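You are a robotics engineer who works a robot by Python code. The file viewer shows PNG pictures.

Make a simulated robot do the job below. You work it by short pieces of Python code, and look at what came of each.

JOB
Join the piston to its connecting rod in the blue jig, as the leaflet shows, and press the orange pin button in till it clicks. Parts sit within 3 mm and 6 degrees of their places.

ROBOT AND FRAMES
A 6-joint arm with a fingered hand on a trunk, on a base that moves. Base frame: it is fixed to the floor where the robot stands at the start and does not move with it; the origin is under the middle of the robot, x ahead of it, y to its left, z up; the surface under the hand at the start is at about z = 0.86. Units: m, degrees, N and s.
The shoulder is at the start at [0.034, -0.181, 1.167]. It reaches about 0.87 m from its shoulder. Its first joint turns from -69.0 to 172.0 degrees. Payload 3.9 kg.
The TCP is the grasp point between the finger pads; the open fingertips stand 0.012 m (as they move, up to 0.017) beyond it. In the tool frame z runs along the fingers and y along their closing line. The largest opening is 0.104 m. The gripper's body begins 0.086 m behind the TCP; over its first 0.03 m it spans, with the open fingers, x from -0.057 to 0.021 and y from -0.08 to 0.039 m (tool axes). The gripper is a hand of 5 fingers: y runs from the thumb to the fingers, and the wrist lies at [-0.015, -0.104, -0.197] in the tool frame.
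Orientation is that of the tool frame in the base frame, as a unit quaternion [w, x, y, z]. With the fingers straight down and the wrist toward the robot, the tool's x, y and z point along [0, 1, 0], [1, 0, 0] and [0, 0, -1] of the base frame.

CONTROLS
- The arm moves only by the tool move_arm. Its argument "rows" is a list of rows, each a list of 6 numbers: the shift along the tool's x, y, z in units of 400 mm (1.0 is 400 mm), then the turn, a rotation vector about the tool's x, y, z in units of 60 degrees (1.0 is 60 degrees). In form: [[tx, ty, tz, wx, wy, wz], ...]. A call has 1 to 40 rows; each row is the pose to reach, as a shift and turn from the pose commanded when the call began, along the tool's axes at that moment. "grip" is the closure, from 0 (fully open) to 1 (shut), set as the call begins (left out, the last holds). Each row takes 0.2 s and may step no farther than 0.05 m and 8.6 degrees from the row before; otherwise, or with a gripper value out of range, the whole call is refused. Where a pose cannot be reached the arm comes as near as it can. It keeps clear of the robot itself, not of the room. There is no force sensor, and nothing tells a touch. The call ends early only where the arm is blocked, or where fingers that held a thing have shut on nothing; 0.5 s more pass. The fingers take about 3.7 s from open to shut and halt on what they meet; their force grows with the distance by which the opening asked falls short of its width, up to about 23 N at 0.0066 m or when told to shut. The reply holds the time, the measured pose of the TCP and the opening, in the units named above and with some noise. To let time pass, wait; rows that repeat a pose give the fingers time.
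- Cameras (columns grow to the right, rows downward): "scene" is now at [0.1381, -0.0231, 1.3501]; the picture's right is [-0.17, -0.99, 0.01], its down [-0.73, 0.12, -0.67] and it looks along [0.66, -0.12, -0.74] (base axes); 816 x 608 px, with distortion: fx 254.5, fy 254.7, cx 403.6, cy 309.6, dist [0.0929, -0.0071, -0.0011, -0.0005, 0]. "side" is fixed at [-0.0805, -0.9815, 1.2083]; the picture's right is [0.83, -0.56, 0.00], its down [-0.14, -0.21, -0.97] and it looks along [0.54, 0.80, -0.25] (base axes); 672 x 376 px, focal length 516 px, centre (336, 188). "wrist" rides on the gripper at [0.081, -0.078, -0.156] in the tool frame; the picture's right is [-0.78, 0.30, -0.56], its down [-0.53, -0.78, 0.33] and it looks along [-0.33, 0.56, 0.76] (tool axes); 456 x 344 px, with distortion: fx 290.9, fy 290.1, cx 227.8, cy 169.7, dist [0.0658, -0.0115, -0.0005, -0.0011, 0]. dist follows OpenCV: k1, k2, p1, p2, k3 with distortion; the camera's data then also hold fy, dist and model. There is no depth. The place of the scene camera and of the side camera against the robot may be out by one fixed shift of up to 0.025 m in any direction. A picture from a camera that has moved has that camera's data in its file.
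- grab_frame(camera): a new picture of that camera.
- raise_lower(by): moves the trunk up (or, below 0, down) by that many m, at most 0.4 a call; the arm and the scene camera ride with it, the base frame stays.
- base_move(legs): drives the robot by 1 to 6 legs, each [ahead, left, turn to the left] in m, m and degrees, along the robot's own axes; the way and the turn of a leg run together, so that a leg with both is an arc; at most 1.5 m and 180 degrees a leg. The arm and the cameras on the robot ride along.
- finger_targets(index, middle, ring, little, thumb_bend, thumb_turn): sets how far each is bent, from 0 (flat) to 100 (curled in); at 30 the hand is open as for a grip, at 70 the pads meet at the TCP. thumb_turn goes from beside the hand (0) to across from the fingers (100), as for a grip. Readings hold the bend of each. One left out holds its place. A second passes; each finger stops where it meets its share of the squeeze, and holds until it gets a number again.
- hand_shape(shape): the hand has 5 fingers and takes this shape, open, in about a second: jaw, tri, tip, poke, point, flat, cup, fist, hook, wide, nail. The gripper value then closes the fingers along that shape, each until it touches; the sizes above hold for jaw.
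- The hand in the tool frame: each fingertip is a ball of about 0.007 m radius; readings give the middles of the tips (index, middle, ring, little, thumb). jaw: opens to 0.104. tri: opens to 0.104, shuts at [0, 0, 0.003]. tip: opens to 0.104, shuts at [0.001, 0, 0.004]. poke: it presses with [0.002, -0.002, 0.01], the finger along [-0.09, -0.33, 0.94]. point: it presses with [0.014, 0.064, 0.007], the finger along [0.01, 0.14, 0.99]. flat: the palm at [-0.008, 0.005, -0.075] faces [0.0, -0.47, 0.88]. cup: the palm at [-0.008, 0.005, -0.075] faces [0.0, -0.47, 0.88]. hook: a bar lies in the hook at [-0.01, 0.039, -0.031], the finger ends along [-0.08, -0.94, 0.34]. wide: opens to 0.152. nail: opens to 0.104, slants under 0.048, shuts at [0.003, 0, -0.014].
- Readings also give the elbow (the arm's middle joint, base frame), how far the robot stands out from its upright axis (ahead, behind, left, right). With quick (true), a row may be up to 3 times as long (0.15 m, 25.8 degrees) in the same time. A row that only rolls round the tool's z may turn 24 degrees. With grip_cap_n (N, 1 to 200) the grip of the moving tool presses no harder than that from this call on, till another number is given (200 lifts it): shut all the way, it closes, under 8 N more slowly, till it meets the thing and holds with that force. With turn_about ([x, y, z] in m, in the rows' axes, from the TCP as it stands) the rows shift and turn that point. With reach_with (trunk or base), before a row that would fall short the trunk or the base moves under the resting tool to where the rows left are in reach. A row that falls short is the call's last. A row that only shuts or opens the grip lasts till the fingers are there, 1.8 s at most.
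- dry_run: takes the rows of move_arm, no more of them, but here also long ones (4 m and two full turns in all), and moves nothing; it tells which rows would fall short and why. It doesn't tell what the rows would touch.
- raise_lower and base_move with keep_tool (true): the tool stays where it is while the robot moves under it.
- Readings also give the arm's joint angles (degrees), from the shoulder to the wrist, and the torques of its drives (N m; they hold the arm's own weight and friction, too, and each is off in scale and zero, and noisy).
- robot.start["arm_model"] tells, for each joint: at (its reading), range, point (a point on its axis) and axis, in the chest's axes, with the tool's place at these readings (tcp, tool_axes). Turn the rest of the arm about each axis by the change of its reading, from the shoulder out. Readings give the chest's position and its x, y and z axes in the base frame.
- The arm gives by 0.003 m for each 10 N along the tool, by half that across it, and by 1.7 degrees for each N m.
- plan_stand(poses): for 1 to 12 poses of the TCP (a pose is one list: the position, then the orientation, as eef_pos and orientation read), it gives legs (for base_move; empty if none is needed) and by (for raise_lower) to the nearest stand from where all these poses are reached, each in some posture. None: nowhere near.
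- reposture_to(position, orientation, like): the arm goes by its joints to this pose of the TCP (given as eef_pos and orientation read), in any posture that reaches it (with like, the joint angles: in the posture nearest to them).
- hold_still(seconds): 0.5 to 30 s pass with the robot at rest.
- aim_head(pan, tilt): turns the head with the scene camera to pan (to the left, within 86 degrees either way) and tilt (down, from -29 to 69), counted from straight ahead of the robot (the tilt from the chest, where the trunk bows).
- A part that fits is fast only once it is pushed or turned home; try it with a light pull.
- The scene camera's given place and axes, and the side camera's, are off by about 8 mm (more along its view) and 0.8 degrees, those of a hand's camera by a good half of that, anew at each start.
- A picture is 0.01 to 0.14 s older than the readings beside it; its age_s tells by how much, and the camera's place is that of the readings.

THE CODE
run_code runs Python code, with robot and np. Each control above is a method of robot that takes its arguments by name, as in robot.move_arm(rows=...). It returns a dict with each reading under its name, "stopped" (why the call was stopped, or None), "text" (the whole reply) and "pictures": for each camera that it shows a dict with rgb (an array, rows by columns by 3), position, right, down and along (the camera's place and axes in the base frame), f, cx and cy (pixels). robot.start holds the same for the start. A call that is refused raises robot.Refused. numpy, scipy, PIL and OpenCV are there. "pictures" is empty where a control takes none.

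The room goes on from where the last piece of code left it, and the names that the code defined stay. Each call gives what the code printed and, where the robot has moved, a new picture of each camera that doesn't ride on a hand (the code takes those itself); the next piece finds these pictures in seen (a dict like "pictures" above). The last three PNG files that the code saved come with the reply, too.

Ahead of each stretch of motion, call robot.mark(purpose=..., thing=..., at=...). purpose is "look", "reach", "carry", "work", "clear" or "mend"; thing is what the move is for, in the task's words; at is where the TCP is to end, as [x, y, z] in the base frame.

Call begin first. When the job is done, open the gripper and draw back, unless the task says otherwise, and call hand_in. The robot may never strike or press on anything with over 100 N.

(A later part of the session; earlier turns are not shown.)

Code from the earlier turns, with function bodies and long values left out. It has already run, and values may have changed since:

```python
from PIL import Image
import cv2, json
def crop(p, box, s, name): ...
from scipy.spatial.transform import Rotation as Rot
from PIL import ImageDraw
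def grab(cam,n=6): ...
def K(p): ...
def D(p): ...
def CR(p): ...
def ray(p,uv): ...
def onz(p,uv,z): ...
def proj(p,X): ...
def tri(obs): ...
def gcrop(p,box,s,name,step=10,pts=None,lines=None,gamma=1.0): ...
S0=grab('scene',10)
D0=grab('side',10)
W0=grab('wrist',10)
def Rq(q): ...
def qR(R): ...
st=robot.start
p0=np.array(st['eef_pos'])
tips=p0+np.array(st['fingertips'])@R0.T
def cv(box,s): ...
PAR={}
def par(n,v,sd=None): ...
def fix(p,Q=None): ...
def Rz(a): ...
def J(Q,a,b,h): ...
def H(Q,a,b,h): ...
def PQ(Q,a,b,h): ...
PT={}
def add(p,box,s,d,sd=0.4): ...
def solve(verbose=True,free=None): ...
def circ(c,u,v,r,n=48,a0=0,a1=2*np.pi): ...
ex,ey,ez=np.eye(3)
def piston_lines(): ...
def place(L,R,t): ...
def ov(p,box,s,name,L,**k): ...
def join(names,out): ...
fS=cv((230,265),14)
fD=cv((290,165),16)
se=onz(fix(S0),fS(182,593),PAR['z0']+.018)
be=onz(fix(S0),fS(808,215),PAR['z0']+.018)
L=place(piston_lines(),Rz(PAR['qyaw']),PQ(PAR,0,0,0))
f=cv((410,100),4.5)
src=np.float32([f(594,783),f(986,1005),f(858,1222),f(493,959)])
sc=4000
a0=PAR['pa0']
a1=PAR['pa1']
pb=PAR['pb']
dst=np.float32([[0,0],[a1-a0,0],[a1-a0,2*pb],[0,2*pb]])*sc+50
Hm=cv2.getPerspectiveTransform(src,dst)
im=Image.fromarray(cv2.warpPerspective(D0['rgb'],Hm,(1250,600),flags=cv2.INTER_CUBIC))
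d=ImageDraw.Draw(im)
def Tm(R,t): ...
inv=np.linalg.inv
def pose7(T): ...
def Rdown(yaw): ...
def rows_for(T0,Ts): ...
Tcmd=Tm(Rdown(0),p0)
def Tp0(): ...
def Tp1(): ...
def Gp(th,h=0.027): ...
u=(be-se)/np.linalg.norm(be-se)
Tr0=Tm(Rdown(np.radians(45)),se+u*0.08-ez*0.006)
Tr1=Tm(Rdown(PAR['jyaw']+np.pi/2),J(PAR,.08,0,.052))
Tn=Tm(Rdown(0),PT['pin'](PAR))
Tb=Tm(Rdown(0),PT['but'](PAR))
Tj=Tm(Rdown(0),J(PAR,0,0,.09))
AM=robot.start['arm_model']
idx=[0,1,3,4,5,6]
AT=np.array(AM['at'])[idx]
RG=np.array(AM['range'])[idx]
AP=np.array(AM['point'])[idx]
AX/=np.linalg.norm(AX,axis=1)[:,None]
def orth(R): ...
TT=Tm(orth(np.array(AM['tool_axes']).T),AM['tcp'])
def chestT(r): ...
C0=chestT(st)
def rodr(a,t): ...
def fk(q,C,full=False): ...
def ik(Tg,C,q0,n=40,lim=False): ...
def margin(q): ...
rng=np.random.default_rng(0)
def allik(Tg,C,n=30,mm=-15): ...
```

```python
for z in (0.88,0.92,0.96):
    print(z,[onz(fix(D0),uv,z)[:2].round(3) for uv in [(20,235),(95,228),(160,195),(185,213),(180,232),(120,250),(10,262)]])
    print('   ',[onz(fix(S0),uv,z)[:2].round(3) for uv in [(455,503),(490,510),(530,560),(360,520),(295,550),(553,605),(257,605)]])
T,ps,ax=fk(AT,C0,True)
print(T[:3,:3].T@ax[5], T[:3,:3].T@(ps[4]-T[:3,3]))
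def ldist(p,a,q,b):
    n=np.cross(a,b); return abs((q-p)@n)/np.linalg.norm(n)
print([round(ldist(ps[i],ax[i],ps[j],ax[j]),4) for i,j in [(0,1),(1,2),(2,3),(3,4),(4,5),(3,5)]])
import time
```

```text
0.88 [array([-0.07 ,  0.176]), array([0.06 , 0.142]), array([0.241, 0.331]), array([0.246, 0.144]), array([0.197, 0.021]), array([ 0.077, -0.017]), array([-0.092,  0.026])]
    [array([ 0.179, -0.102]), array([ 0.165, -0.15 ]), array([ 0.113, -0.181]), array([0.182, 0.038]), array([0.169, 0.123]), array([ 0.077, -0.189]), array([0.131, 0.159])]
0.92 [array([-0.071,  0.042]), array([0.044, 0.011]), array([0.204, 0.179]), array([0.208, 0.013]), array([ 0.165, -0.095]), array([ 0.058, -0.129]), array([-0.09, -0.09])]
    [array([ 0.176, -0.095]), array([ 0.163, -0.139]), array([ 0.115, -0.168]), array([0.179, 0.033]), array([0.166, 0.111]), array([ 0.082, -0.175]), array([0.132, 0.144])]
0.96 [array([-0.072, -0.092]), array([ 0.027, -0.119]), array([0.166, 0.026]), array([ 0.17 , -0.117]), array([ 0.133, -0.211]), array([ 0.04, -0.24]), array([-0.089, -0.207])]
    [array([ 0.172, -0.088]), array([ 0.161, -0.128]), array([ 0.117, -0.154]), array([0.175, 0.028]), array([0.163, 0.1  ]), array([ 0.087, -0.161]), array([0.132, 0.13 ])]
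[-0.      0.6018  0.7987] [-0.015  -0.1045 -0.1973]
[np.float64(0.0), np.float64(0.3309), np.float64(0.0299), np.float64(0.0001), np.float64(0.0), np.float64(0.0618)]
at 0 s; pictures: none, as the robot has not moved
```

```python
KX=[np.array([[0,-a[2],a[1]],[a[2],0,-a[0]],[-a[1],a[0],0]]) for a in AX]
def bfk(q):
    N=len(q); R=np.tile(np.eye(3),(N,1,1)); t=np.zeros((N,3)); ps=[];ax=[]
    for i in range(6):
        ps.append(R@AP[i]+t); ax.append(R@AX[i])
        a=np.radians(q[:,i]-AT[i])[:,None,None]
        Ri=np.eye(3)+np.sin(a)*KX[i]+(1-np.cos(a))*(KX[i]@KX[i])
        t=t+np.einsum('nij,nj->ni',R,AP[i]-Ri@AP[i]); R=R@Ri
    return R@TT[:3,:3],t+R@TT[:3,3],np.stack(ps,1),np.stack(ax,1)
def bik(Tc,q0,n=30):
    q=np.array(np.broadcast_to(q0,(len(Tc),6)),float)
    for it in range(n):
        R,t,ps,ax=bfk(q)
        e=np.c_[Tc[:,:3,3]-t,0.3*Rot.from_matrix(Tc[:,:3,:3]@R.transpose(0,2,1)).as_rotvec()]
        Jt=np.concatenate([np.cross(ax,t[:,None]-ps),0.3*ax],2)
        dq=np.degrees(np.linalg.solve(Jt@Jt.transpose(0,2,1)+1e-4*np.eye(6),(Jt@e[:,:,None]))[:,:,0])
        q+=dq*np.minimum(1,20/np.abs(dq).max(1).clip(1e-9))[:,None]
    return (q+180)%360-180,np.linalg.norm(e,axis=1),ps
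nT=np.array([0.964,-0.265,0]); lT=np.array([0.265,0.964,0])
def standT(x,y,h,dz): return Tm(Rz(np.radians(h)),[x,y,dz])@Tm(np.eye(3),[-0.003,-0.0015,0])@C0
def clear(ps,Cs):
    s=np.linspace(0,1,6)[None,:,None]
    seg=np.concatenate([ps[:,1:2]+(0.4+0.6*s)*(ps[:,2:3]-ps[:,1:2]),ps[:,2:3]+s*(ps[:,4:5]-ps[:,2:3])],1)
    b=seg@C0[:3,:3].T+C0[:3,3]
    ped=np.hypot((np.hypot(b[...,0],b[...,1])-0.18).clip(0),(b[...,2]-0.95).clip(0)).min(1)
    tor=np.hypot((np.abs(b[:,6:,0])-0.09).clip(0),(np.abs(b[:,6:,1])-0.12).clip(0)).min(1)
    w=np.einsum('nij,nkj->nki',Cs[:,:3,:3],seg)+Cs[:,None,:3,3]
    tab=np.hypot((0.234-w@nT).clip(0),(w[...,2]-0.867).clip(0)).min(1)
    return np.minimum(ped,tor),tab
SEEDS=[[20,40,110,-110,80,-140],[10,10,110,0,-80,0],[10,40,110,110,60,-140],[10,40,110,60,-70,20],[-20,40,110,-50,-40,20],[50,20,60,-110,80,-100]]
def score(T,Cs,seeds=SEEDS):
    Tc=inv(Cs)@T; out={}
    for sd in seeds:
        q,e,ps=bik(Tc,sd); ped,tab=clear(ps,Cs)
        m=np.minimum(q-RG[:,0],RG[:,1]-q).min(1)
        m=np.minimum.reduce([m,np.abs(q[:,4])-10,q[:,2]-20,(ped-0.055)*600,(tab-0.07)*600]); m[e>1e-3]=-99
        for fam,mask in (('A',q[:,4]>0),('B',q[:,4]<0)):
            mm=np.where(mask,m,-99)
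            if fam not in out: out[fam]=[mm,q.copy()]
            else:
                b=mm>out[fam][0]; out[fam][0][b]=mm[b]; out[fam][1][b]=q[b]
    return out
G=np.array([[*(n_*nT+l_*lT)[:2],h,dz] for n_ in (0,-.07,-.14,-.21) for l_ in (-.2,-.1,0,.1,.2,.3) for h in (-30,-15,0,15,30) for dz in (0,.08,.16)])
Cs=np.array([standT(*g) for g in G])
t0=time.time()
for th in (30,45):
    a=score(Tp0()@Gp(th),Cs); b=score(Tp1()@Gp(th),Cs)
    for fam in 'AB':
        m=np.minimum(a[fam][0],b[fam][0]); o=np.argsort(-m)[:6]
        for i in o: print(th,fam,G[i].round(2),m[i].round(),a[fam][1][i].round(),b[fam][1][i].round())
print(time.time()-t0)
```

```text
30 A [-0.2   0.06  0.    0.  ] 20.0 [   6.   73.  104. -117.   49.  152.] [  27.   13.   92. -130.   57. -146.]
30 A [-0.06  0.33  0.    0.16] 19.0 [-31.  71.  61. -15.  29.  40.] [ -5.  43.  73. -54.  42. 153.]
30 A [-0.23 -0.04 15.    0.08] 15.0 [ -22.   94.  115. -149.   38. -149.] [  19.   17.   88. -135.   40. -139.]
30 A [ -0.15   0.25 -30.     0.16] 14.0 [  46.   22.   37. -121.   55.   69.] [  42.   -1.   34. -107.   58.  152.]
30 A [-0.12  0.34  0.    0.16] 13.0 [ 10.  59.  33. -62.  48.  55.] [ 13.  38.  55. -65.  52. 154.]
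30 A [ -0.08   0.23 -15.     0.  ] 12.0 [  7.  71.  85. -88.  48. 106.] [  21.   25.   94. -105.   63. -160.]
30 B [ -0.12   0.34 -15.     0.08] 40.0 [ 36.  47.  64.  68. -64. -83.] [ 29.  25.  83.  76. -65.  16.]
30 B [ -0.06   0.33 -15.     0.08] 39.0 [ 10.  63.  83.  84. -50. -74.] [ 15.  33. 101.  80. -59.  23.]
30 B [ -0.06   0.33 -15.     0.16] 36.0 [ 15.  52.  72.  80. -50. -86.] [ 15.  27.  88.  83. -58.   8.]
30 B [ -0.06   0.33 -15.     0.  ] 32.0 [  8.  75.  90.  92. -49. -67.] [ 18.  39. 109.  80. -61.  35.]
30 B [ -0.12   0.34 -15.     0.  ] 32.0 [ 38.  51.  72.  68. -71. -75.] [ 32.  28.  93.  75. -70.  28.]
30 B [-0.12  0.34  0.    0.16] 29.0 [  3.  66.  61. 104. -39. -93.] [ 10.  44.  80. 102. -45.   3.]
45 A [ -0.18   0.15 -15.     0.  ] 13.0 [  21.   48.   96. -128.   54.  118.] [  37.    4.   87. -140.   75. -159.]
45 A [-0.2   0.06  0.    0.08] 11.0 [  -3.   61.  108. -150.   42.  158.] [  26.    9.   89. -145.   60. -152.]
45 A [ -0.15   0.25 -15.     0.  ] 9.0 [  19.   57.   81. -107.   46.  100.] [  36.   19.   83. -125.   73. -163.]
45 A [ -0.06   0.33 -30.     0.16] 9.0 [ 32.  32.  44. -96.  46.  47.] [  30.   11.   62. -117.   66.  163.]
45 A [ -0.15   0.25 -30.     0.16] 9.0 [  35.   21.   49. -115.   42.   60.] [  39.   -2.   49. -128.   58.  163.]
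45 A [ -0.12   0.34 -15.     0.16] 9.0 [ 28.  42.  36. -81.  41.  43.] [  31.   23.   55. -105.   58.  163.]
45 B [ -0.12   0.34 -15.     0.  ] 35.0 [ 21.  57.  86.  68. -49. -73.] [ 35.  23.  98.  57. -80.  28.]
45 B [ -0.12   0.34 -15.     0.08] 35.0 [ 20.  50.  78.  68. -45. -83.] [ 30.  21.  90.  57. -72.  19.]
45 B [ -0.12   0.34 -15.     0.16] 31.0 [ 24.  43.  64.  72. -41. -99.] [ 29.  18.  79.  58. -65.   8.]
45 B [ -0.12   0.34 -30.     0.16] 23.0 [  48.   22.   43.   59.  -49. -114.] [ 43.  -0.  61.  48. -69.  -4.]
45 B [ -0.12   0.34 -30.     0.08] 22.0 [ 45.  24.  62.  52. -58. -99.] [ 43.  -1.  74.  45. -79.   6.]
45 B [ -0.12   0.34 -30.     0.  ] 22.0 [ 48.  26.  71.  49. -67. -90.] [ 47.  -1.  82.  43. -87.  15.]
0.8418552875518799
at 0 s; pictures: none, as the robot has not moved
```

```python
G=np.array([[*(n_*nT+l_*lT)[:2],h,dz] for n_ in (0.01,-.03,-.07,-.11,-.15) for l_ in (.2,.25,.3,.35,.4,.45,.5) for h in (-45,-35,-25,-15,-5,5) for dz in (0,.05,.1,.15)])
Cs=np.array([standT(*g) for g in G])
def Ry(a): return Rot.from_rotvec([0,np.radians(a),0]).as_matrix()
def Rx(a): return Rot.from_rotvec([np.radians(a),0,0]).as_matrix()
SC={}
for th in (30,38,45): SC['p',th]=[score(Tp0()@Gp(th),Cs),score(Tp1()@Gp(th),Cs)]
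for th in (-20,0,20):
    SC['r',th]=[score(Tr0@Tm(Ry(th),[0,0,0]),Cs),score(Tr1@Tm(Ry(th),[0,0,0]),Cs),score(Tr1@Tm(Ry(th),[-.045,0,0]),Cs)]
for yw in (-90,-75,-60,-45,-30,-15,0,15,30,45):
    R=Rdown(np.radians(yw))
    SC['n',yw]=[score(Tm(R,Tn[:3,3]),Cs),score(Tm(R,Tb[:3,3]),Cs)]; SC['j',yw]=[score(Tm(R,Tj[:3,3]),Cs)]
for fam in 'AB':
    best={}
    for g in 'prnj':
        ks=[k for k in SC if k[0]==g]; M=np.array([np.min([s[fam][0] for s in SC[k]],0) for k in ks]); best[g]=(M.max(0),[ks[i] for i in M.argmax(0)])
    for gs in ('prnj','rnj','pnj'):
        m=np.min([best[g][0] for g in gs],0)
        for i in np.argsort(-m)[:5]:
            print(fam,gs,G[i].round(2),[(best[g][1][i],int(best[g][0][i])) for g in 'prnj'])
        i=np.argmax(m)
        for g in gs: print('     ',g,[s[fam][1][i].round() for s in SC[best[g][1][i]]])
```

```text
A prnj [-0.    0.41 -5.    0.1 ] [(('p', 38), 19), (('r', -20), 6), (('n', -15), 12), (('j', 45), 42)]
A prnj [  0.14   0.48 -25.     0.  ] [(('p', 45), 6), (('r', 20), 8), (('n', -15), 18), (('j', 30), 31)]
A prnj [ 0.04  0.4  -5.    0.15] [(('p', 38), 26), (('r', -20), 6), (('n', -15), 10), (('j', 45), 48)]
A prnj [-0.04  0.43 -5.    0.  ] [(('p', 30), 8), (('r', -20), 5), (('n', -15), 9), (('j', 45), 32)]
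A prnj [  0.05   0.45 -15.     0.05] [(('p', 38), 8), (('r', -20), 3), (('n', -15), 12), (('j', 30), 36)]
      p [array([-24.,  73.,  48., -15.,  41.,  31.]), array([-13.,  62.,  79., -44.,  42., 153.])]
      r [array([  52.,    2.,   45., -157.,   56.,  116.]), array([  -4.,   75.,  107., -143.,   62., -149.]), array([ -15.,   90.,  101., -136.,   47., -142.])]
      n [array([  32.,   54.,   55., -122.,   59.,  160.]), array([  39.,   52.,   35., -116.,   54.,  141.])]
      j [array([ 11.,  63.,  84., -86.,  73., 121.])]
A rnj [  0.06   0.35 -15.     0.1 ] [(('p', 30), -99), (('r', 0), 8), (('n', 15), 27), (('j', 45), 32)]
A rnj [  0.14   0.48 -25.     0.  ] [(('p', 45), 6), (('r', 20), 8), (('n', -15), 18), (('j', 30), 31)]
A rnj [  0.1    0.33 -15.     0.15] [(('p', 30), -99), (('r', 0), 6), (('n', 15), 31), (('j', 45), 39)]
A rnj [  0.14   0.48 -35.     0.05] [(('p', 45), -24), (('r', 0), 6), (('n', -30), 12), (('j', 15), 22)]
A rnj [-0.    0.41 -5.    0.1 ] [(('p', 38), 19), (('r', -20), 6), (('n', -15), 12), (('j', 45), 42)]
      r [array([  56.,  -10.,   36., -155.,   66.,  121.]), array([  -4.,   70.,  113., -128.,   55., -152.]), array([ -13.,   84.,  107., -119.,   40., -152.])]
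      n [array([  33.,   44.,   64., -114.,   74.,  130.]), array([  37.,   45.,   47., -111.,   71.,  116.])]
      j [array([  15.,   48.,  101., -101.,   83.,  131.])]
A pnj [  0.12   0.38 -15.     0.15] [(('p', 30), 26), (('r', -20), -15), (('n', 0), 28), (('j', 45), 45)]
A pnj [ -0.01   0.37 -15.     0.  ] [(('p', 30), 18), (('r', -20), -5), (('n', 0), 21), (('j', 30), 18)]
A pnj [  0.09   0.44 -25.     0.  ] [(('p', 45), 17), (('r', -20), -7), (('n', -15), 19), (('j', 30), 19)]
A pnj [  0.12   0.38 -25.     0.05] [(('p', 38), 17), (('r', 0), -2), (('n', 0), 28), (('j', 30), 26)]
A pnj [  0.09   0.44 -15.     0.1 ] [(('p', 45), 18), (('r', -20), 3), (('n', -15), 17), (('j', 30), 40)]
      p [array([-14.,  67.,  47., -38.,  51.,  40.]), array([-15.,  49.,  80., -47.,  51., 145.])]
      n [array([  19.,   51.,   67., -109.,   59.,  141.]), array([  25.,   49.,   49., -104.,   57.,  124.])]
      j [array([ -3.,  61.,  99., -88.,  66., 120.])]
B prnj [-0.04  0.43 -5.    0.05] [(('p', 30), 29), (('r', -20), 14), (('n', -45), 34), (('j', 30), 34)]
B prnj [-0.    0.41 -5.    0.15] [(('p', 38), 24), (('r', -20), 13), (('n', -45), 36), (('j', 45), 38)]
B prnj [-0.    0.41 -5.    0.1 ] [(('p', 30), 17), (('r', -20), 12), (('n', -30), 43), (('j', 45), 34)]
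B prnj [-0.04  0.43 -5.    0.  ] [(('p', 30), 12), (('r', -20), 13), (('n', -30), 34), (('j', 30), 33)]
B prnj [  0.05   0.45 -15.     0.1 ] [(('p', 45), 32), (('r', 0), 12), (('n', -45), 36), (('j', 30), 32)]
      p [array([   6.,   79.,   52.,  119.,  -54., -103.]), array([ -3.,  72.,  90., 135., -40.,  -3.])]
      r [array([ 64.,  -9.,  38.,  10., -59., -53.]), array([  9.,  46., 114.,  18., -84.,  18.]), array([  2.,  61., 112.,  27., -73.,  26.])]
      n [array([ 44.,  35.,  68.,  12., -77.,  26.]), array([ 47.,  38.,  54.,  16., -66.,  20.])]
      j [array([ 17.,  62., 109.,  78., -74., -16.])]
B rnj [ 0.01  0.46 -5.    0.15] [(('p', 30), -99), (('r', -20), 18), (('n', -45), 20), (('j', 45), 45)]
B rnj [  0.07   0.5  -15.     0.1 ] [(('p', 30), -99), (('r', 0), 17), (('n', -45), 18), (('j', 30), 39)]
B rnj [-0.04  0.43 -5.    0.05] [(('p', 30), 29), (('r', -20), 14), (('n', -45), 34), (('j', 30), 34)]
B rnj [-0.03  0.32  5.    0.15] [(('p', 30), -99), (('r', -20), 14), (('n', 15), 45), (('j', -30), 16)]
B rnj [-0.04  0.43 -5.    0.  ] [(('p', 30), 12), (('r', -20), 13), (('n', -30), 34), (('j', 30), 33)]
      r [array([ 49.,  -5.,  49.,  14., -56., -59.]), array([-11.,  54., 108.,  16., -60.,  29.]), array([-17.,  64., 103.,  21., -50.,  36.])]
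      n [array([ 32.,  39.,  63.,  19., -61.,  27.]), array([ 41.,  40.,  41.,  23., -49.,  14.])]
      j [array([  4.,  67.,  98.,  93., -65., -48.])]
B pnj [  0.05   0.45 -15.     0.1 ] [(('p', 45), 32), (('r', 0), 12), (('n', -45), 36), (('j', 30), 32)]
B pnj [  0.04   0.4  -15.     0.15] [(('p', 30), 33), (('r', -20), 2), (('n', -45), 39), (('j', 30), 30)]
B pnj [  0.05   0.45 -15.     0.05] [(('p', 38), 32), (('r', -20), 4), (('n', -30), 37), (('j', 30), 29)]
B pnj [-0.04  0.43 -5.    0.05] [(('p', 30), 29), (('r', -20), 14), (('n', -45), 34), (('j', 30), 34)]
B pnj [-0.05  0.38 -5.    0.15] [(('p', 30), 33), (('r', -20), -99), (('n', -30), 28), (('j', 30), 37)]
      p [array([   8.,   70.,   53.,  123.,  -46., -127.]), array([ -2.,  65., 100., 105., -44.,   6.])]
      n [array([ 38.,  30.,  72.,  13., -73.,  21.]), array([ 42.,  33.,  57.,  18., -62.,  14.])]
      j [array([ 12.,  56., 112.,  77., -75., -26.])]
at 0 s; pictures: none, as the robot has not moved
```

```python
q=fix(S0)
L=[circ([0,0,0.0],ex,ey,0.284),circ([0.05,0.45,0.0],ex,ey,0.284),circ([0.05,0.45,0.25],ex,ey,0.284)]
L=[l[((l-q['position'])@q['along'])>0.55] for l in L]
gcrop(S0,(0,400,816,608),1.9,'a.png',step=50,lines=[proj(q,l) for l in L],gamma=0.5)
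for uv in [(278,490),(575,535),(165,453)]:
    X=onz(q,uv,0); print(uv,X,X@nT,X@lT)
gcrop(D0,(100,100,300,376),4,'b.png',step=50,gamma=0.6)
poses=[Tp0()@Gp(42),Tp1()@Gp(42),Tr0,Tr1,Tm(Rdown(-.27),Tn[:3,3]),Tm(Rdown(-.27),Tb[:3,3]),Tm(Rdown(-.27),Tj[:3,3])]
G=np.array([[*(n_*nT+l_*lT)[:2],h,dz] for n_ in (-.04,-.06,-.08,-.1,-.12) for l_ in (.39,.41,.43,.45,.47) for h in (-20,-15,-10,-5) for dz in (0,.04,.08,.12)])
Cs=np.array([standT(*g) for g in G])
ss=[score(T,Cs)['B'] for T in poses]; M=np.array([s[0] for s in ss]); m=M.min(0)
for i in np.argsort(-m)[:12]: print(G[i].round(3),M[:,i].round())
i=np.argmax(m); print(np.array([s[1][i] for s in ss]).round())
m0=np.where(G[:,3]==0,m,-99)
for i in np.argsort(-m0)[:4]: print(G[i].round(3),M[:,i].round())
```

```text
(278, 490) [0.42   0.4777 0.    ] 0.2782491531121508 0.5718265516006275
(575, 535) [ 0.1109 -0.6802  0.    ] 0.28718337551114714 -0.6263552049599534
(165, 453) [0.6603 0.9929 0.    ] 0.37337804013210163 1.132105019801873
[  0.047   0.474 -15.      0.04 ] [29. 36. 14. 31. 38. 21. 20.]
[  0.061   0.45  -15.      0.12 ] [28. 35. 12. 32. 47. 28. 20.]
[  0.042   0.455 -15.      0.04 ] [37. 33. 12. 28. 37. 31. 18.]
[  0.061   0.45  -15.      0.08 ] [36. 30. 12. 28. 41. 35. 16.]
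[  0.067   0.469 -15.      0.12 ] [11. 37. 14. 34. 45. 17. 22.]
[  0.081   0.444 -15.      0.12 ] [31. 29. 11. 29. 47. 37. 16.]
[  0.047   0.474 -15.      0.08 ] [20. 39. 11. 34. 42. 11. 22.]
[  0.037   0.436 -10.      0.12 ] [25. 25. 10. 30. 49. 33. 19.]
[  0.056   0.43  -15.      0.12 ] [32. 33. 10. 30. 45. 35. 19.]
[  0.037   0.436 -15.      0.04 ] [29. 31. 10. 26. 36. 38. 17.]
[  0.056   0.43  -15.      0.08 ] [26. 28. 10. 25. 40. 41. 15.]
[  0.075   0.425 -15.      0.12 ] [26. 27.  9. 26. 45. 43. 15.]
[[  20.   71.   49.  111.  -56. -118.]
 [   0.   73.   97.  119.  -46.    4.]
 [  66.   -9.   40.   25.  -79.  -53.]
 [  -8.   81.  113.   58.  -48.   32.]
 [  48.   38.   66.   39.  -77.  -15.]
 [  59.   39.   41.   40.  -68.  -30.]
 [  11.   57.  124.   46.  -81.   29.]]
[  0.047   0.474 -20.      0.   ] [33. 45.  9. 33. 33. 15. 13.]
[  0.067   0.469 -20.      0.   ] [37. 42.  8. 29. 31. 29. 17.]
[  0.042   0.455 -20.      0.   ] [43. 41.  7. 30. 32. 26.  9.]
[  0.061   0.45  -20.      0.   ] [42. 38.  6. 26. 30. 36. 11.]
at 0 s; pictures: a.png, b.png
```

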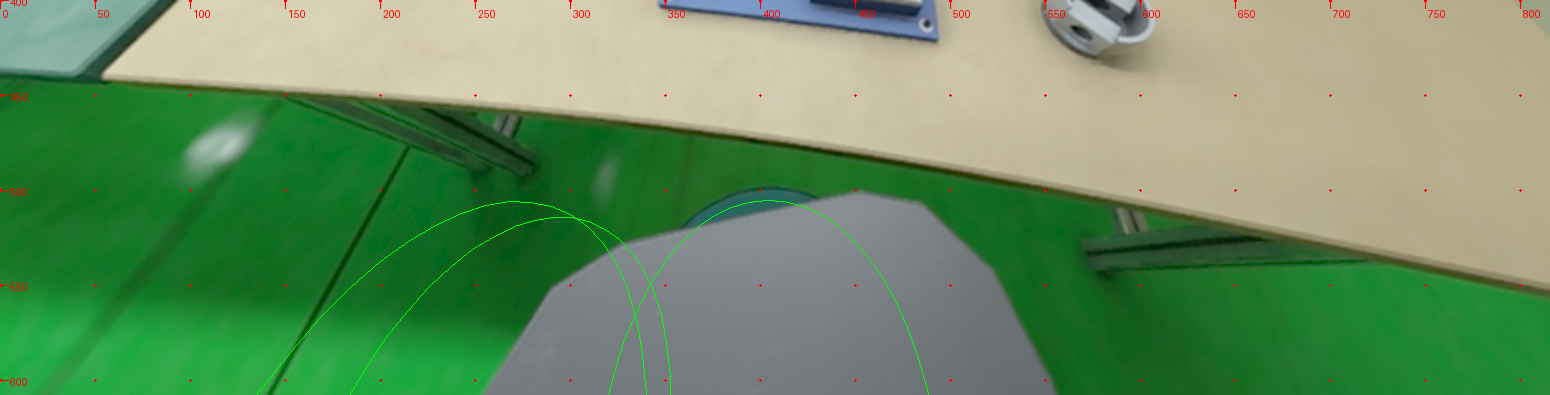

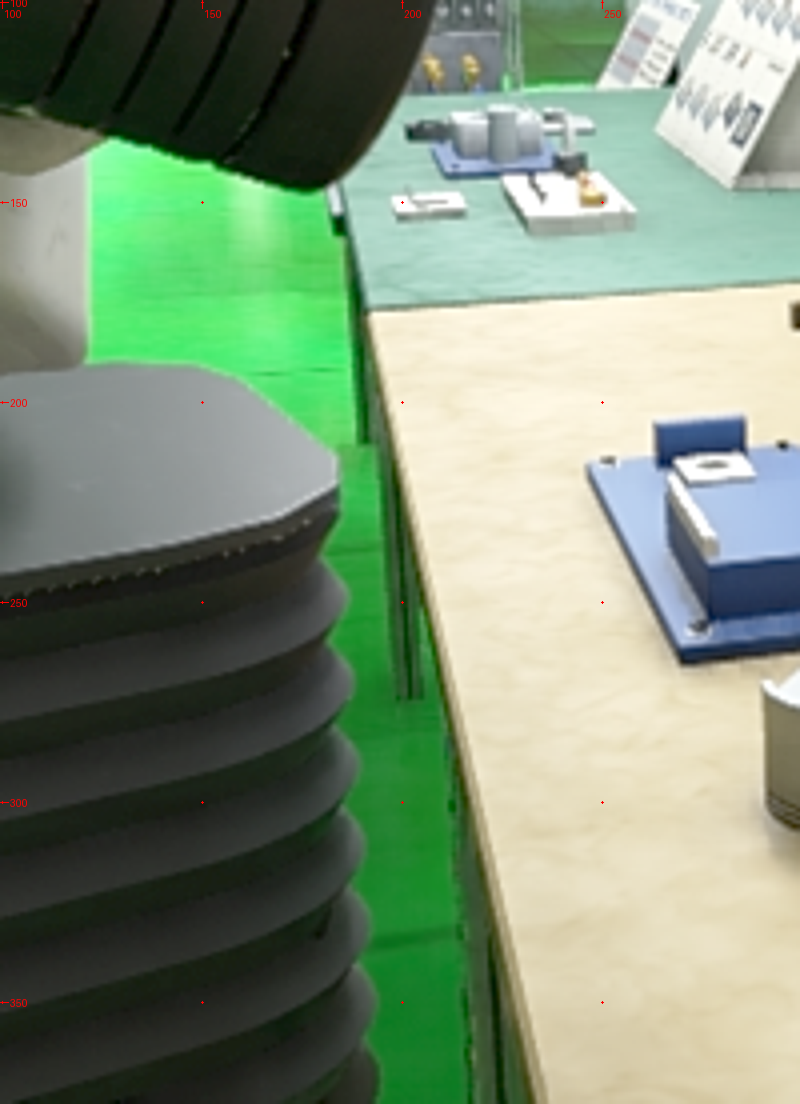

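```python
Tend=standT(0.055,0.45,-15.4,0.08)@inv(C0)@Tcmd
robot.mark(purpose='reach',thing='piston',at=[float(v) for v in Tend[:3,3]])
r=robot.base_move(legs=[[-0.008,0.452,-15.4]]); print(r['text'])
if not r['stopped']:
    r=robot.raise_lower(by=0.08); print(r['text'])
LAST=r
```

```text
time_s: 3.2
eef_pos: [0.1707, 0.127, 1.2038]
orientation: [0.0, 0.792, 0.611, -0.001]
finger_gap: 0.1035
shape: jaw
bend: [30.0, 30.0, 30.0, 30.0, 30.0, 97.0]
fingertips: [[0.0053, 0.058, 0.0033], [-0.0104, 0.0596, 0.004], [-0.0276, 0.0591, 0.0003], [-0.0432, 0.0575, -0.0185], [-0.0002, -0.0597, 0.002]]
joint angles: [73.2, 93.5, 0.0, 130.7, -66.3, 111.0, -136.0]
joint torques: [2.69, 3.89, 0.03, -4.53, -0.02, -0.47, 0.04]
elbow: [-0.0576, -0.051, 1.2024]
trunk travel left (down, up): [-0.274, 0.183]
robot x, y, heading: [0.0507, 0.4515, -14.7]
stands out: [0.284, 0.284, 0.284, 0.585]
chest position: [0.0442, 0.4495, 1.1694]
chest axes: [[0.9633, -0.2532, -0.0887], [0.2545, 0.9671, 0.003], [0.0851, -0.0255, 0.996]]
head pan, tilt: [-9.6, 42.6]
time_s: 4.8
eef_pos: [0.1708, 0.127, 1.2821]
orientation: [0.0, 0.792, 0.611, 0.0]
finger_gap: 0.1035
shape: jaw
bend: [30.0, 30.0, 30.0, 30.0, 30.0, 97.0]
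fingertips: [[0.0053, 0.058, 0.0033], [-0.0104, 0.0596, 0.004], [-0.0276, 0.0591, 0.0003], [-0.0432, 0.0575, -0.0185], [-0.0002, -0.0597, 0.002]]
joint angles: [65.6, 95.3, 0.0, 130.5, -68.2, 107.0, -137.6]
joint torques: [2.02, 5.39, 0.02, -4.41, 0.21, -0.6, -0.06]
elbow: [-0.0781, -0.0462, 1.2885]
trunk travel left (down, up): [-0.354, 0.103]
robot x, y, heading: [0.0507, 0.4514, -14.7]
stands out: [0.284, 0.284, 0.284, 0.587]
chest position: [0.0294, 0.452, 1.2493]
chest axes: [[0.9667, -0.2542, -0.0296], [0.2544, 0.9671, 0.0037], [0.0276, -0.0111, 0.9996]]
head pan, tilt: [-9.6, 42.6]
at 5 s; pictures: scene, side
```

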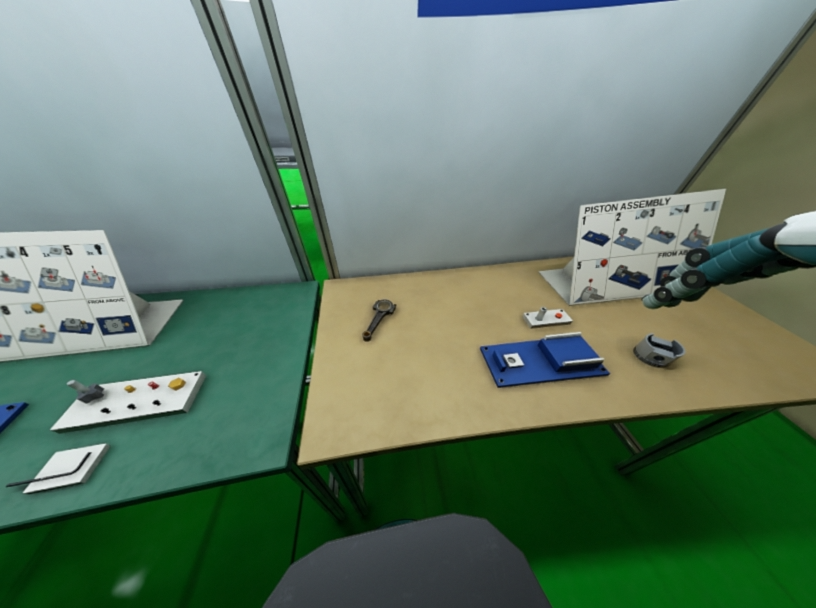

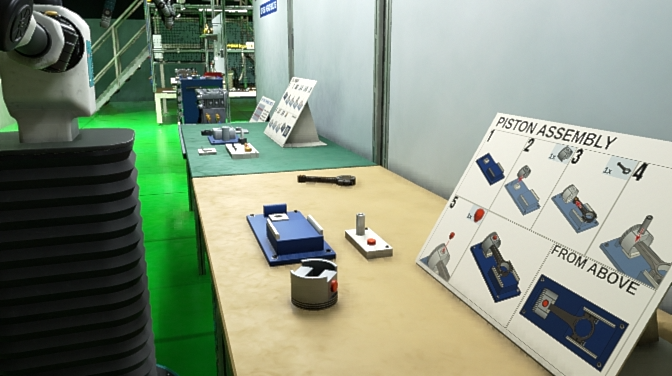

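```python
_grab=grab
NP=[0]
def grab(cam,n=6):
    q=_grab(cam,n); q['cam']=cam; NP[0]+=1; q['id']='%s%d'%(cam[:2],NP[0]); q['state']={k:v for k,v in LAST.items() if k!='pictures'}; return q
S1=grab('scene',8); W1=grab('wrist',8)
def jig_lines(Q=None):
    Q=Q or PAR; L=[]
    for n in ['plate','seat','top','wall','hold']: L.append(np.array([PT[n+c](Q) for c in ['FL','FR','NR','NL','FL']]))
    L.append(np.array([PT['railFL'](Q),PT['railFR'](Q)])); L.append(np.array([PT['railNL'](Q),PT['railNR'](Q)]))
    L+= [circ(PT['hole'](Q),ex,ey,0.0095),circ(PT['pin'](Q),ex,ey,0.008),circ(PT['but'](Q),ex,ey,0.008)]
    return L
def pl(L,T): return place(L,T[:3,:3],T[:3,3])
L=jig_lines()+pl(piston_lines(),Tp0())+[circ(se,ex,ey,.008),circ(be,ex,ey,.02)]
ov(S1,(470,295,700,400),6.5,'a.png',L)
ov(W1,(0,0,456,344),3,'b.png',L,step=0)
ov(S1,(350,290,410,350),14,'c.png',L,gamma=.7)
```

```text
at 5 s; pictures: a.png, b.png, c.png
```

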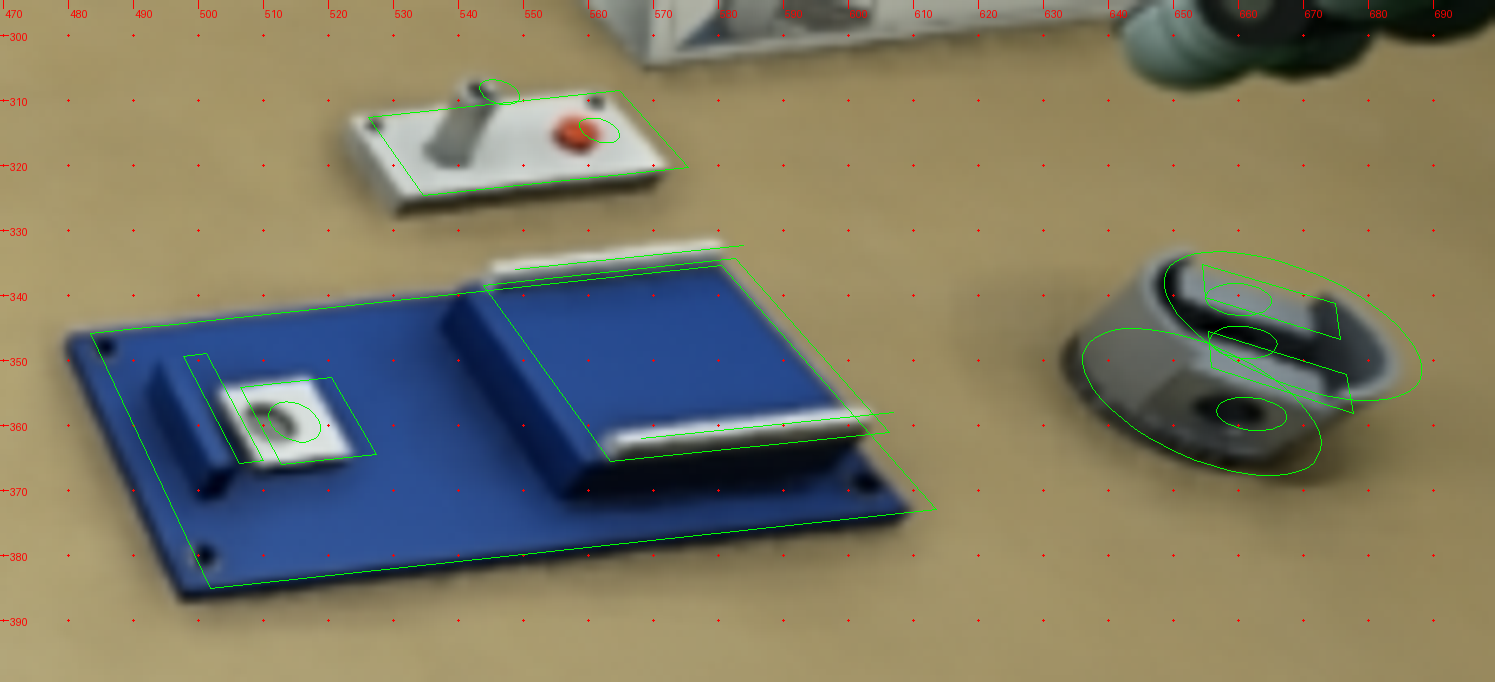

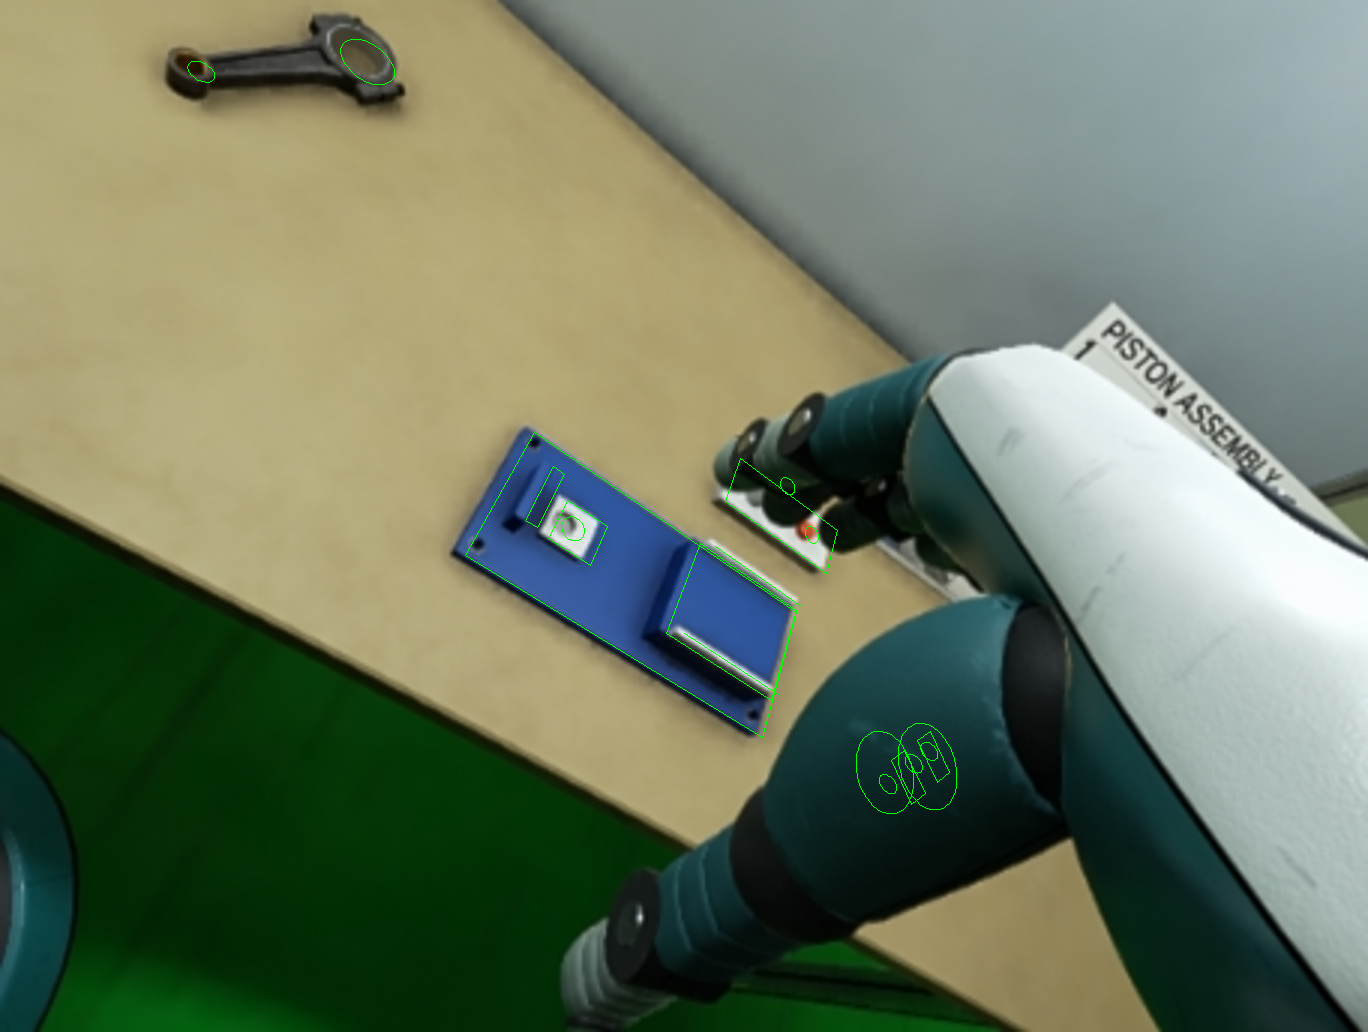

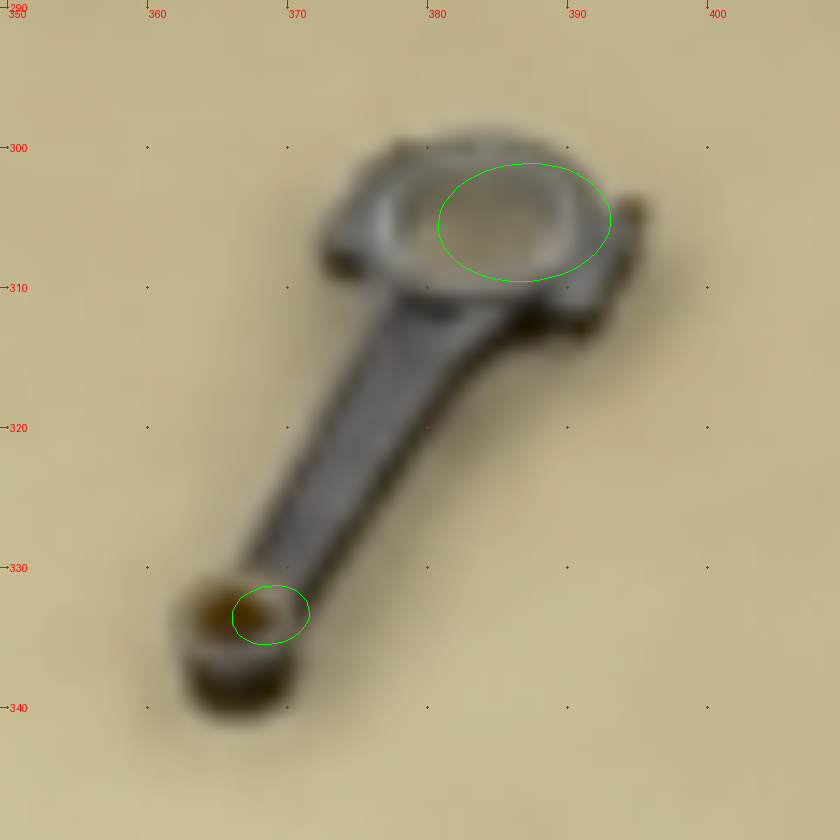

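```python
gcrop(W1,(140,130,290,255),9,'a.png')
gcrop(W1,(45,0,145,45),14,'b.png',gamma=.7)
gcrop(S1,(470,295,700,400),6.5,'c.png',gamma=.8)
```

```text
at 5 s; pictures: a.png, b.png, c.png
```

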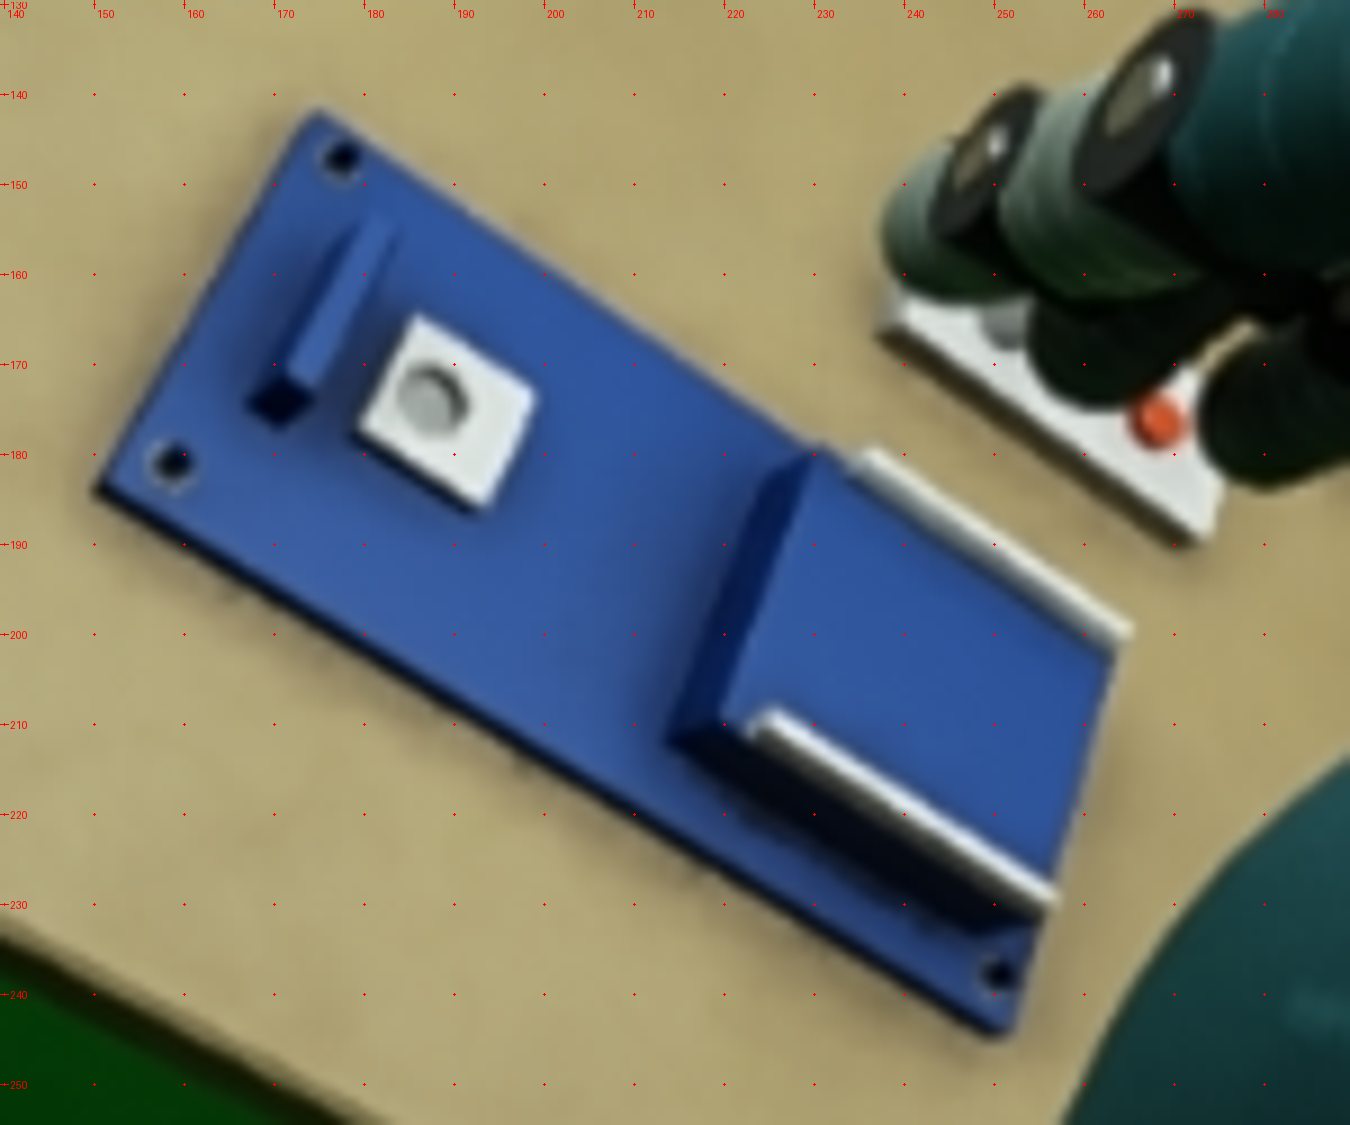

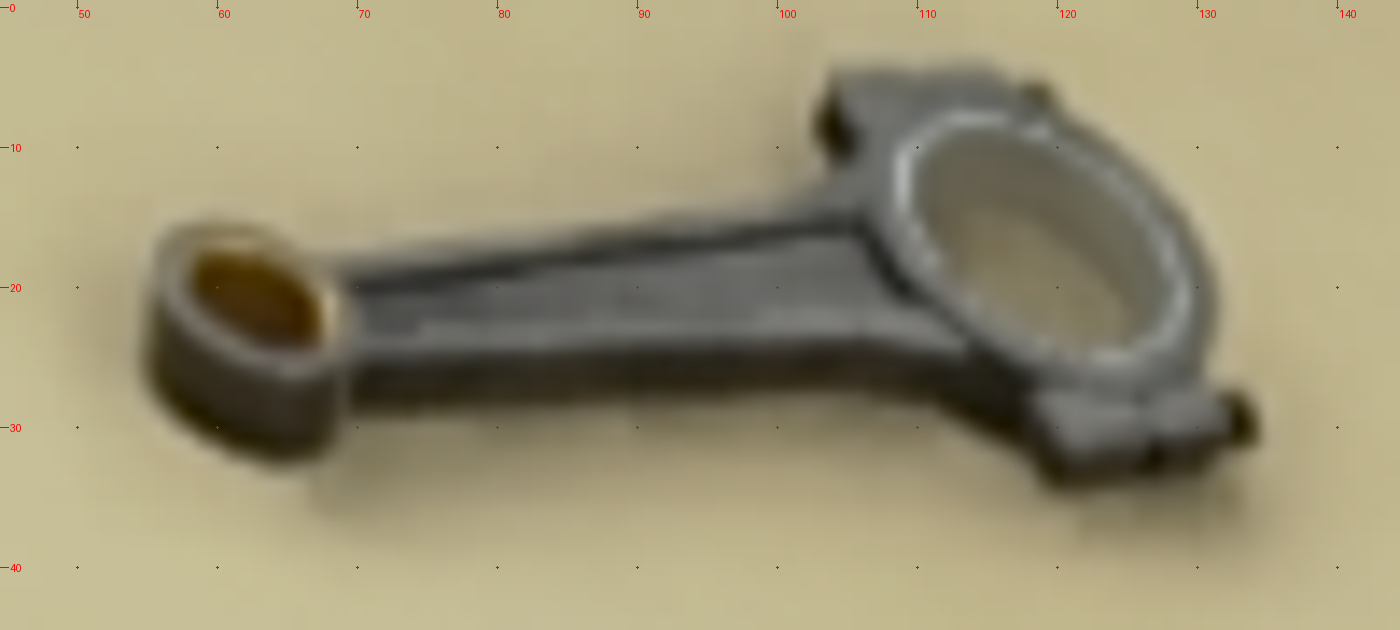

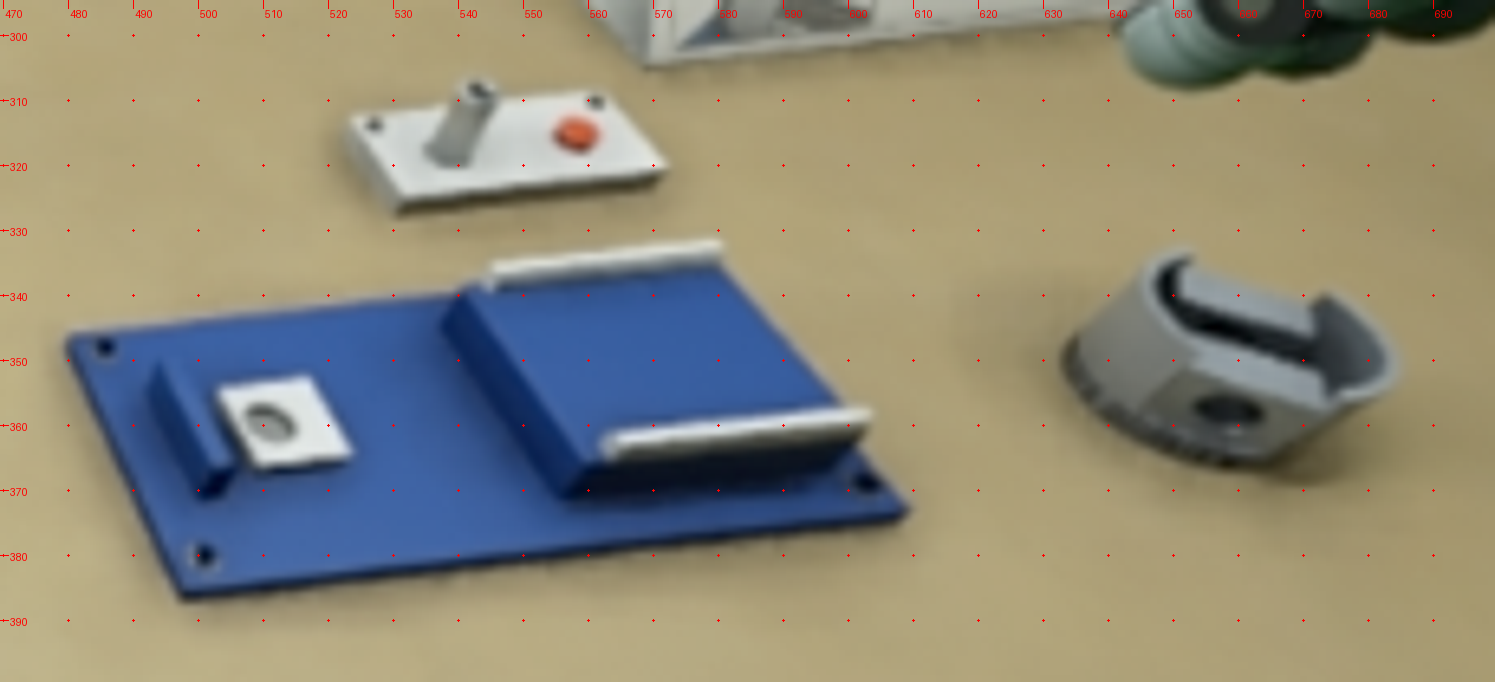

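```python
for n,s_ in (('ox',.015),('oy',.015),('oyaw',.015)): par(n,0.,s_)
for p in (S0,W0,D0): p['old']=True
def oldT(Q): return Rz(Q['oyaw']),np.array([Q['ox'],Q['oy'],0])
_fix=fix
def fix(p,Q=None):
    Q=Q or PAR; q=_fix(p,Q)
    if p.get('old') or p['cam']=='side':
        R,t=oldT(Q); q['position']=R@q['position']+t
        for k in ('right','down','along'): q[k]=R@q[k]
    return q
for i in range(5): PT['tip0_%d'%i]=lambda Q,X=tips[i].copy():oldT(Q)[0]@X+oldT(Q)[1]
def jitter(p,st_=0.0004,sr=0.1):
    for a in 'xyz': par(p['id']+'_t'+a,0.,st_); par(p['id']+'_r'+a,0.,np.radians(sr))
W0['id']='wr0'; jitter(W0); jitter(W1)
for n,v in dict(rx=.64,ry=.317,ryaw=-.79,rl=.129,rt=.018,qp=.027).items(): par(n,v)
def RD(Q,a,b,h): return np.array([Q['rx'],Q['ry'],Q['z0']])+Rz(Q['ryaw'])@np.array([a,b,h])
PT['rs']=lambda Q:RD(Q,0,0,Q['rt']); PT['rbig']=lambda Q:RD(Q,Q['rl'],0,Q['rt'])
PT['qhole']=lambda Q:PQ(Q,-Q['qf'],0,Q['qp'])
add(S0,(230,265),14,dict(rs=(182,593),rbig=(808,215))); add(D0,(290,165),16,dict(rs=(187,172),rbig=(893,200)))
add(S1,(350,290),14,dict(rs=(232,617),rbig=(478,222))); add(W1,(45,0),14,dict(rs=(256,299),rbig=(1042,238)))
add(S0,(540,370),14,dict(qhole=(410,665))); add(W0,(140,205),14,dict(qhole=(253,508)))
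add(W1,(140,130),9,dict(boltFL=(342,158),boltNL=(173,462),boltNR=(998,974),plateFL=(316,106),plateNL=(98,478),seatFL=(416,313),seatFR=(539,396),seatNR=(485,512),seatNL=(357,426),hole=(433,401),but=(1160,417),holdNR=(1210,539),railFL=(868,454),railFR=(1130,635),railNL=(768,715),railNR=(1056,899),topNL=(717,718),topbNL=(665,742),wallNL=(285,376),wallNR=(315,394),wallbNL=(246,408),wallbNR=(280,431)))
add(S1,(470,295),6.5,dict(boltFL=(105,346),boltNL=(204,554),boltNR=(866,482),plateNR=(910,509),plateNL=(186,589),seatFL=(217,386),seatFR=(310,376),seatNR=(354,456),seatNL=(257,467),hole=(271,422),but=(578,129),pin=(478,90),hboltFL=(374,124),hboltFR=(596,101),holdFL=(348,117),holdNR=(669,167),holdNL=(401,196),topbNL=(563,501),qhole=(1229,411),qoOL=(1186,367),qoOR=(1328,409),qiBR=(1315,336),qiOR=(1322,372)))
solve()
C1=chestT(LAST)
def qnow(): return np.array(LAST['joint angles'])[idx]
def Tnow(): return Tm(Rq(LAST['orientation']),LAST['eef_pos'])
print(fk(qnow(),C1)[:3,3]-Tnow()[:3,3])
for th in (35,42):
  for T in (Tm(np.eye(3),[0,0,.12])@Tp0()@Gp(th),Tp0()@Gp(th)@Tm(np.eye(3),[0,0,-.12]),Tp0()@Gp(th),Tp1()@Gp(th)):
    print(th,[(q.round(),round(margin(q))) for q in allik(T,C1,mm=0)])
```

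```text
scene_tx -7.6±2.4; scene_rx -1.5±2.8; scene_ty -10.1±1.6; scene_ry -16.7±4.1; scene_tz -13.8±1.7; scene_rz -0.9±3.9; side_tx -8.1±4.1; side_rx 5.5±1.9; side_ty -13.6±2.0; side_ry -6.8±5.2; side_tz 7.5±5.3; side_rz -0.7±2.8; wrist_tx -3.4±0.8; wrist_rx 2.8±4.0; wrist_ty -3.2±1.2; wrist_ry 1.6±2.9; wrist_tz 1.4±1.5; wrist_rz 5.1±4.3; z0 864.8±2.6; jx 403.0±2.0; jy -2.8±1.9; jyaw -1841.0±5.5; pa0 -59.0±0.6; pa1 221.0±1.5; pb 60.3±0.4; ph 11.2±0.6; bi 11.0±0.2; bh 14.1±0.6; sa0 -14.2±0.5; sa1 24.4±0.5; sb 18.5±0.2; sh 21.2±0.6; ta0 95.5±0.8; ta1 201.1±1.5; tb 42.7±0.4; th 39.5±0.7; ra0 103.5±0.8; ra1 197.9±1.3; rb 40.9±0.3; rh 50.5±0.6; wa0 -38.8±0.6; wa1 -29.4±0.7; wb 25.6±0.4; wh 37.5±0.8; hx 489.1±2.9; hy -210.6±3.0; hyaw -1840.2±6.3; ha 61.5±0.4; hb 25.5±0.3; hh 14.7±0.5; hbi 8.2±0.3; pina -30.0±0.6; pinb -3.8±0.7; pinh 55.5±0.9; buta 29.2±0.5; butb -4.4±0.6; buth 22.7±0.8; qx 287.1±2.9; qy -348.2±3.4; qyaw -948.8±8.1; qf 29.7±0.4; qg 9.7±0.3; qw 19.0±0.2; qh 41.7±0.7; ox 2.8±2.2; oy 4.9±2.7; oyaw 2.3±1.3; wr0_tx -0.2±0.4; wr0_rx -0.7±1.4; wr0_ty 0.1±0.4; wr0_ry 0.3±1.4; wr0_tz 0.1±0.4; wr0_rz 0.3±1.5; wr2_tx 0.2±0.4; wr2_rx 0.9±1.4; wr2_ty -0.1±0.4; wr2_ry -0.2±1.4; wr2_tz -0.1±0.4; wr2_rz -0.1±1.5; rx 644.1±3.5; ry 320.1±2.8; ryaw -767.2±9.5; rl 129.8±1.2; rt 18.9±1.3; qp 27.1±1.1
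rms 0.5911266712673183
[0.003  0.0045 0.0021]
35 [(array([  11.,   82.,   61.,  115.,  -59., -101.]), 49), (array([-44.,  99.,  48.,   7.,  51.,  35.]), 22), (array([ 24.,  72.,  34., -71.,  70.,  56.]), 32)]
35 []
35 [(array([  21.,   65.,   46.,  102.,  -61., -113.]), 44), (array([ 35.,  60.,  11., -79.,  68.,  36.]), 9)]
35 [(array([  4.,  51.,  69., -63.,  61., 160.]), 12), (array([  0.,  61.,  93., 114., -50.,   2.]), 50)]
42 [(array([ -4.,  79.,  46., -41.,  53.,  48.]), 44), (array([-25.,  88.,  52., -14.,  46.,  38.]), 41)]
42 []
42 [(array([   8.,   70.,   54.,  116.,  -49., -119.]), 48), (array([ 17.,  61.,  27., -60.,  59.,  35.]), 25)]
42 [(array([  2.,  54.,  74., -68.,  57., 163.]), 9), (array([ -2.,  62.,  99., 105., -47.,   8.]), 45), (array([-60., 116.,  97.,  59.,  36.,  83.]), 6), (array([ -63.,  128.,   76., -125.,  -49.,  -75.]), 3)]
at 5 s; pictures: none, as the robot has not moved
```

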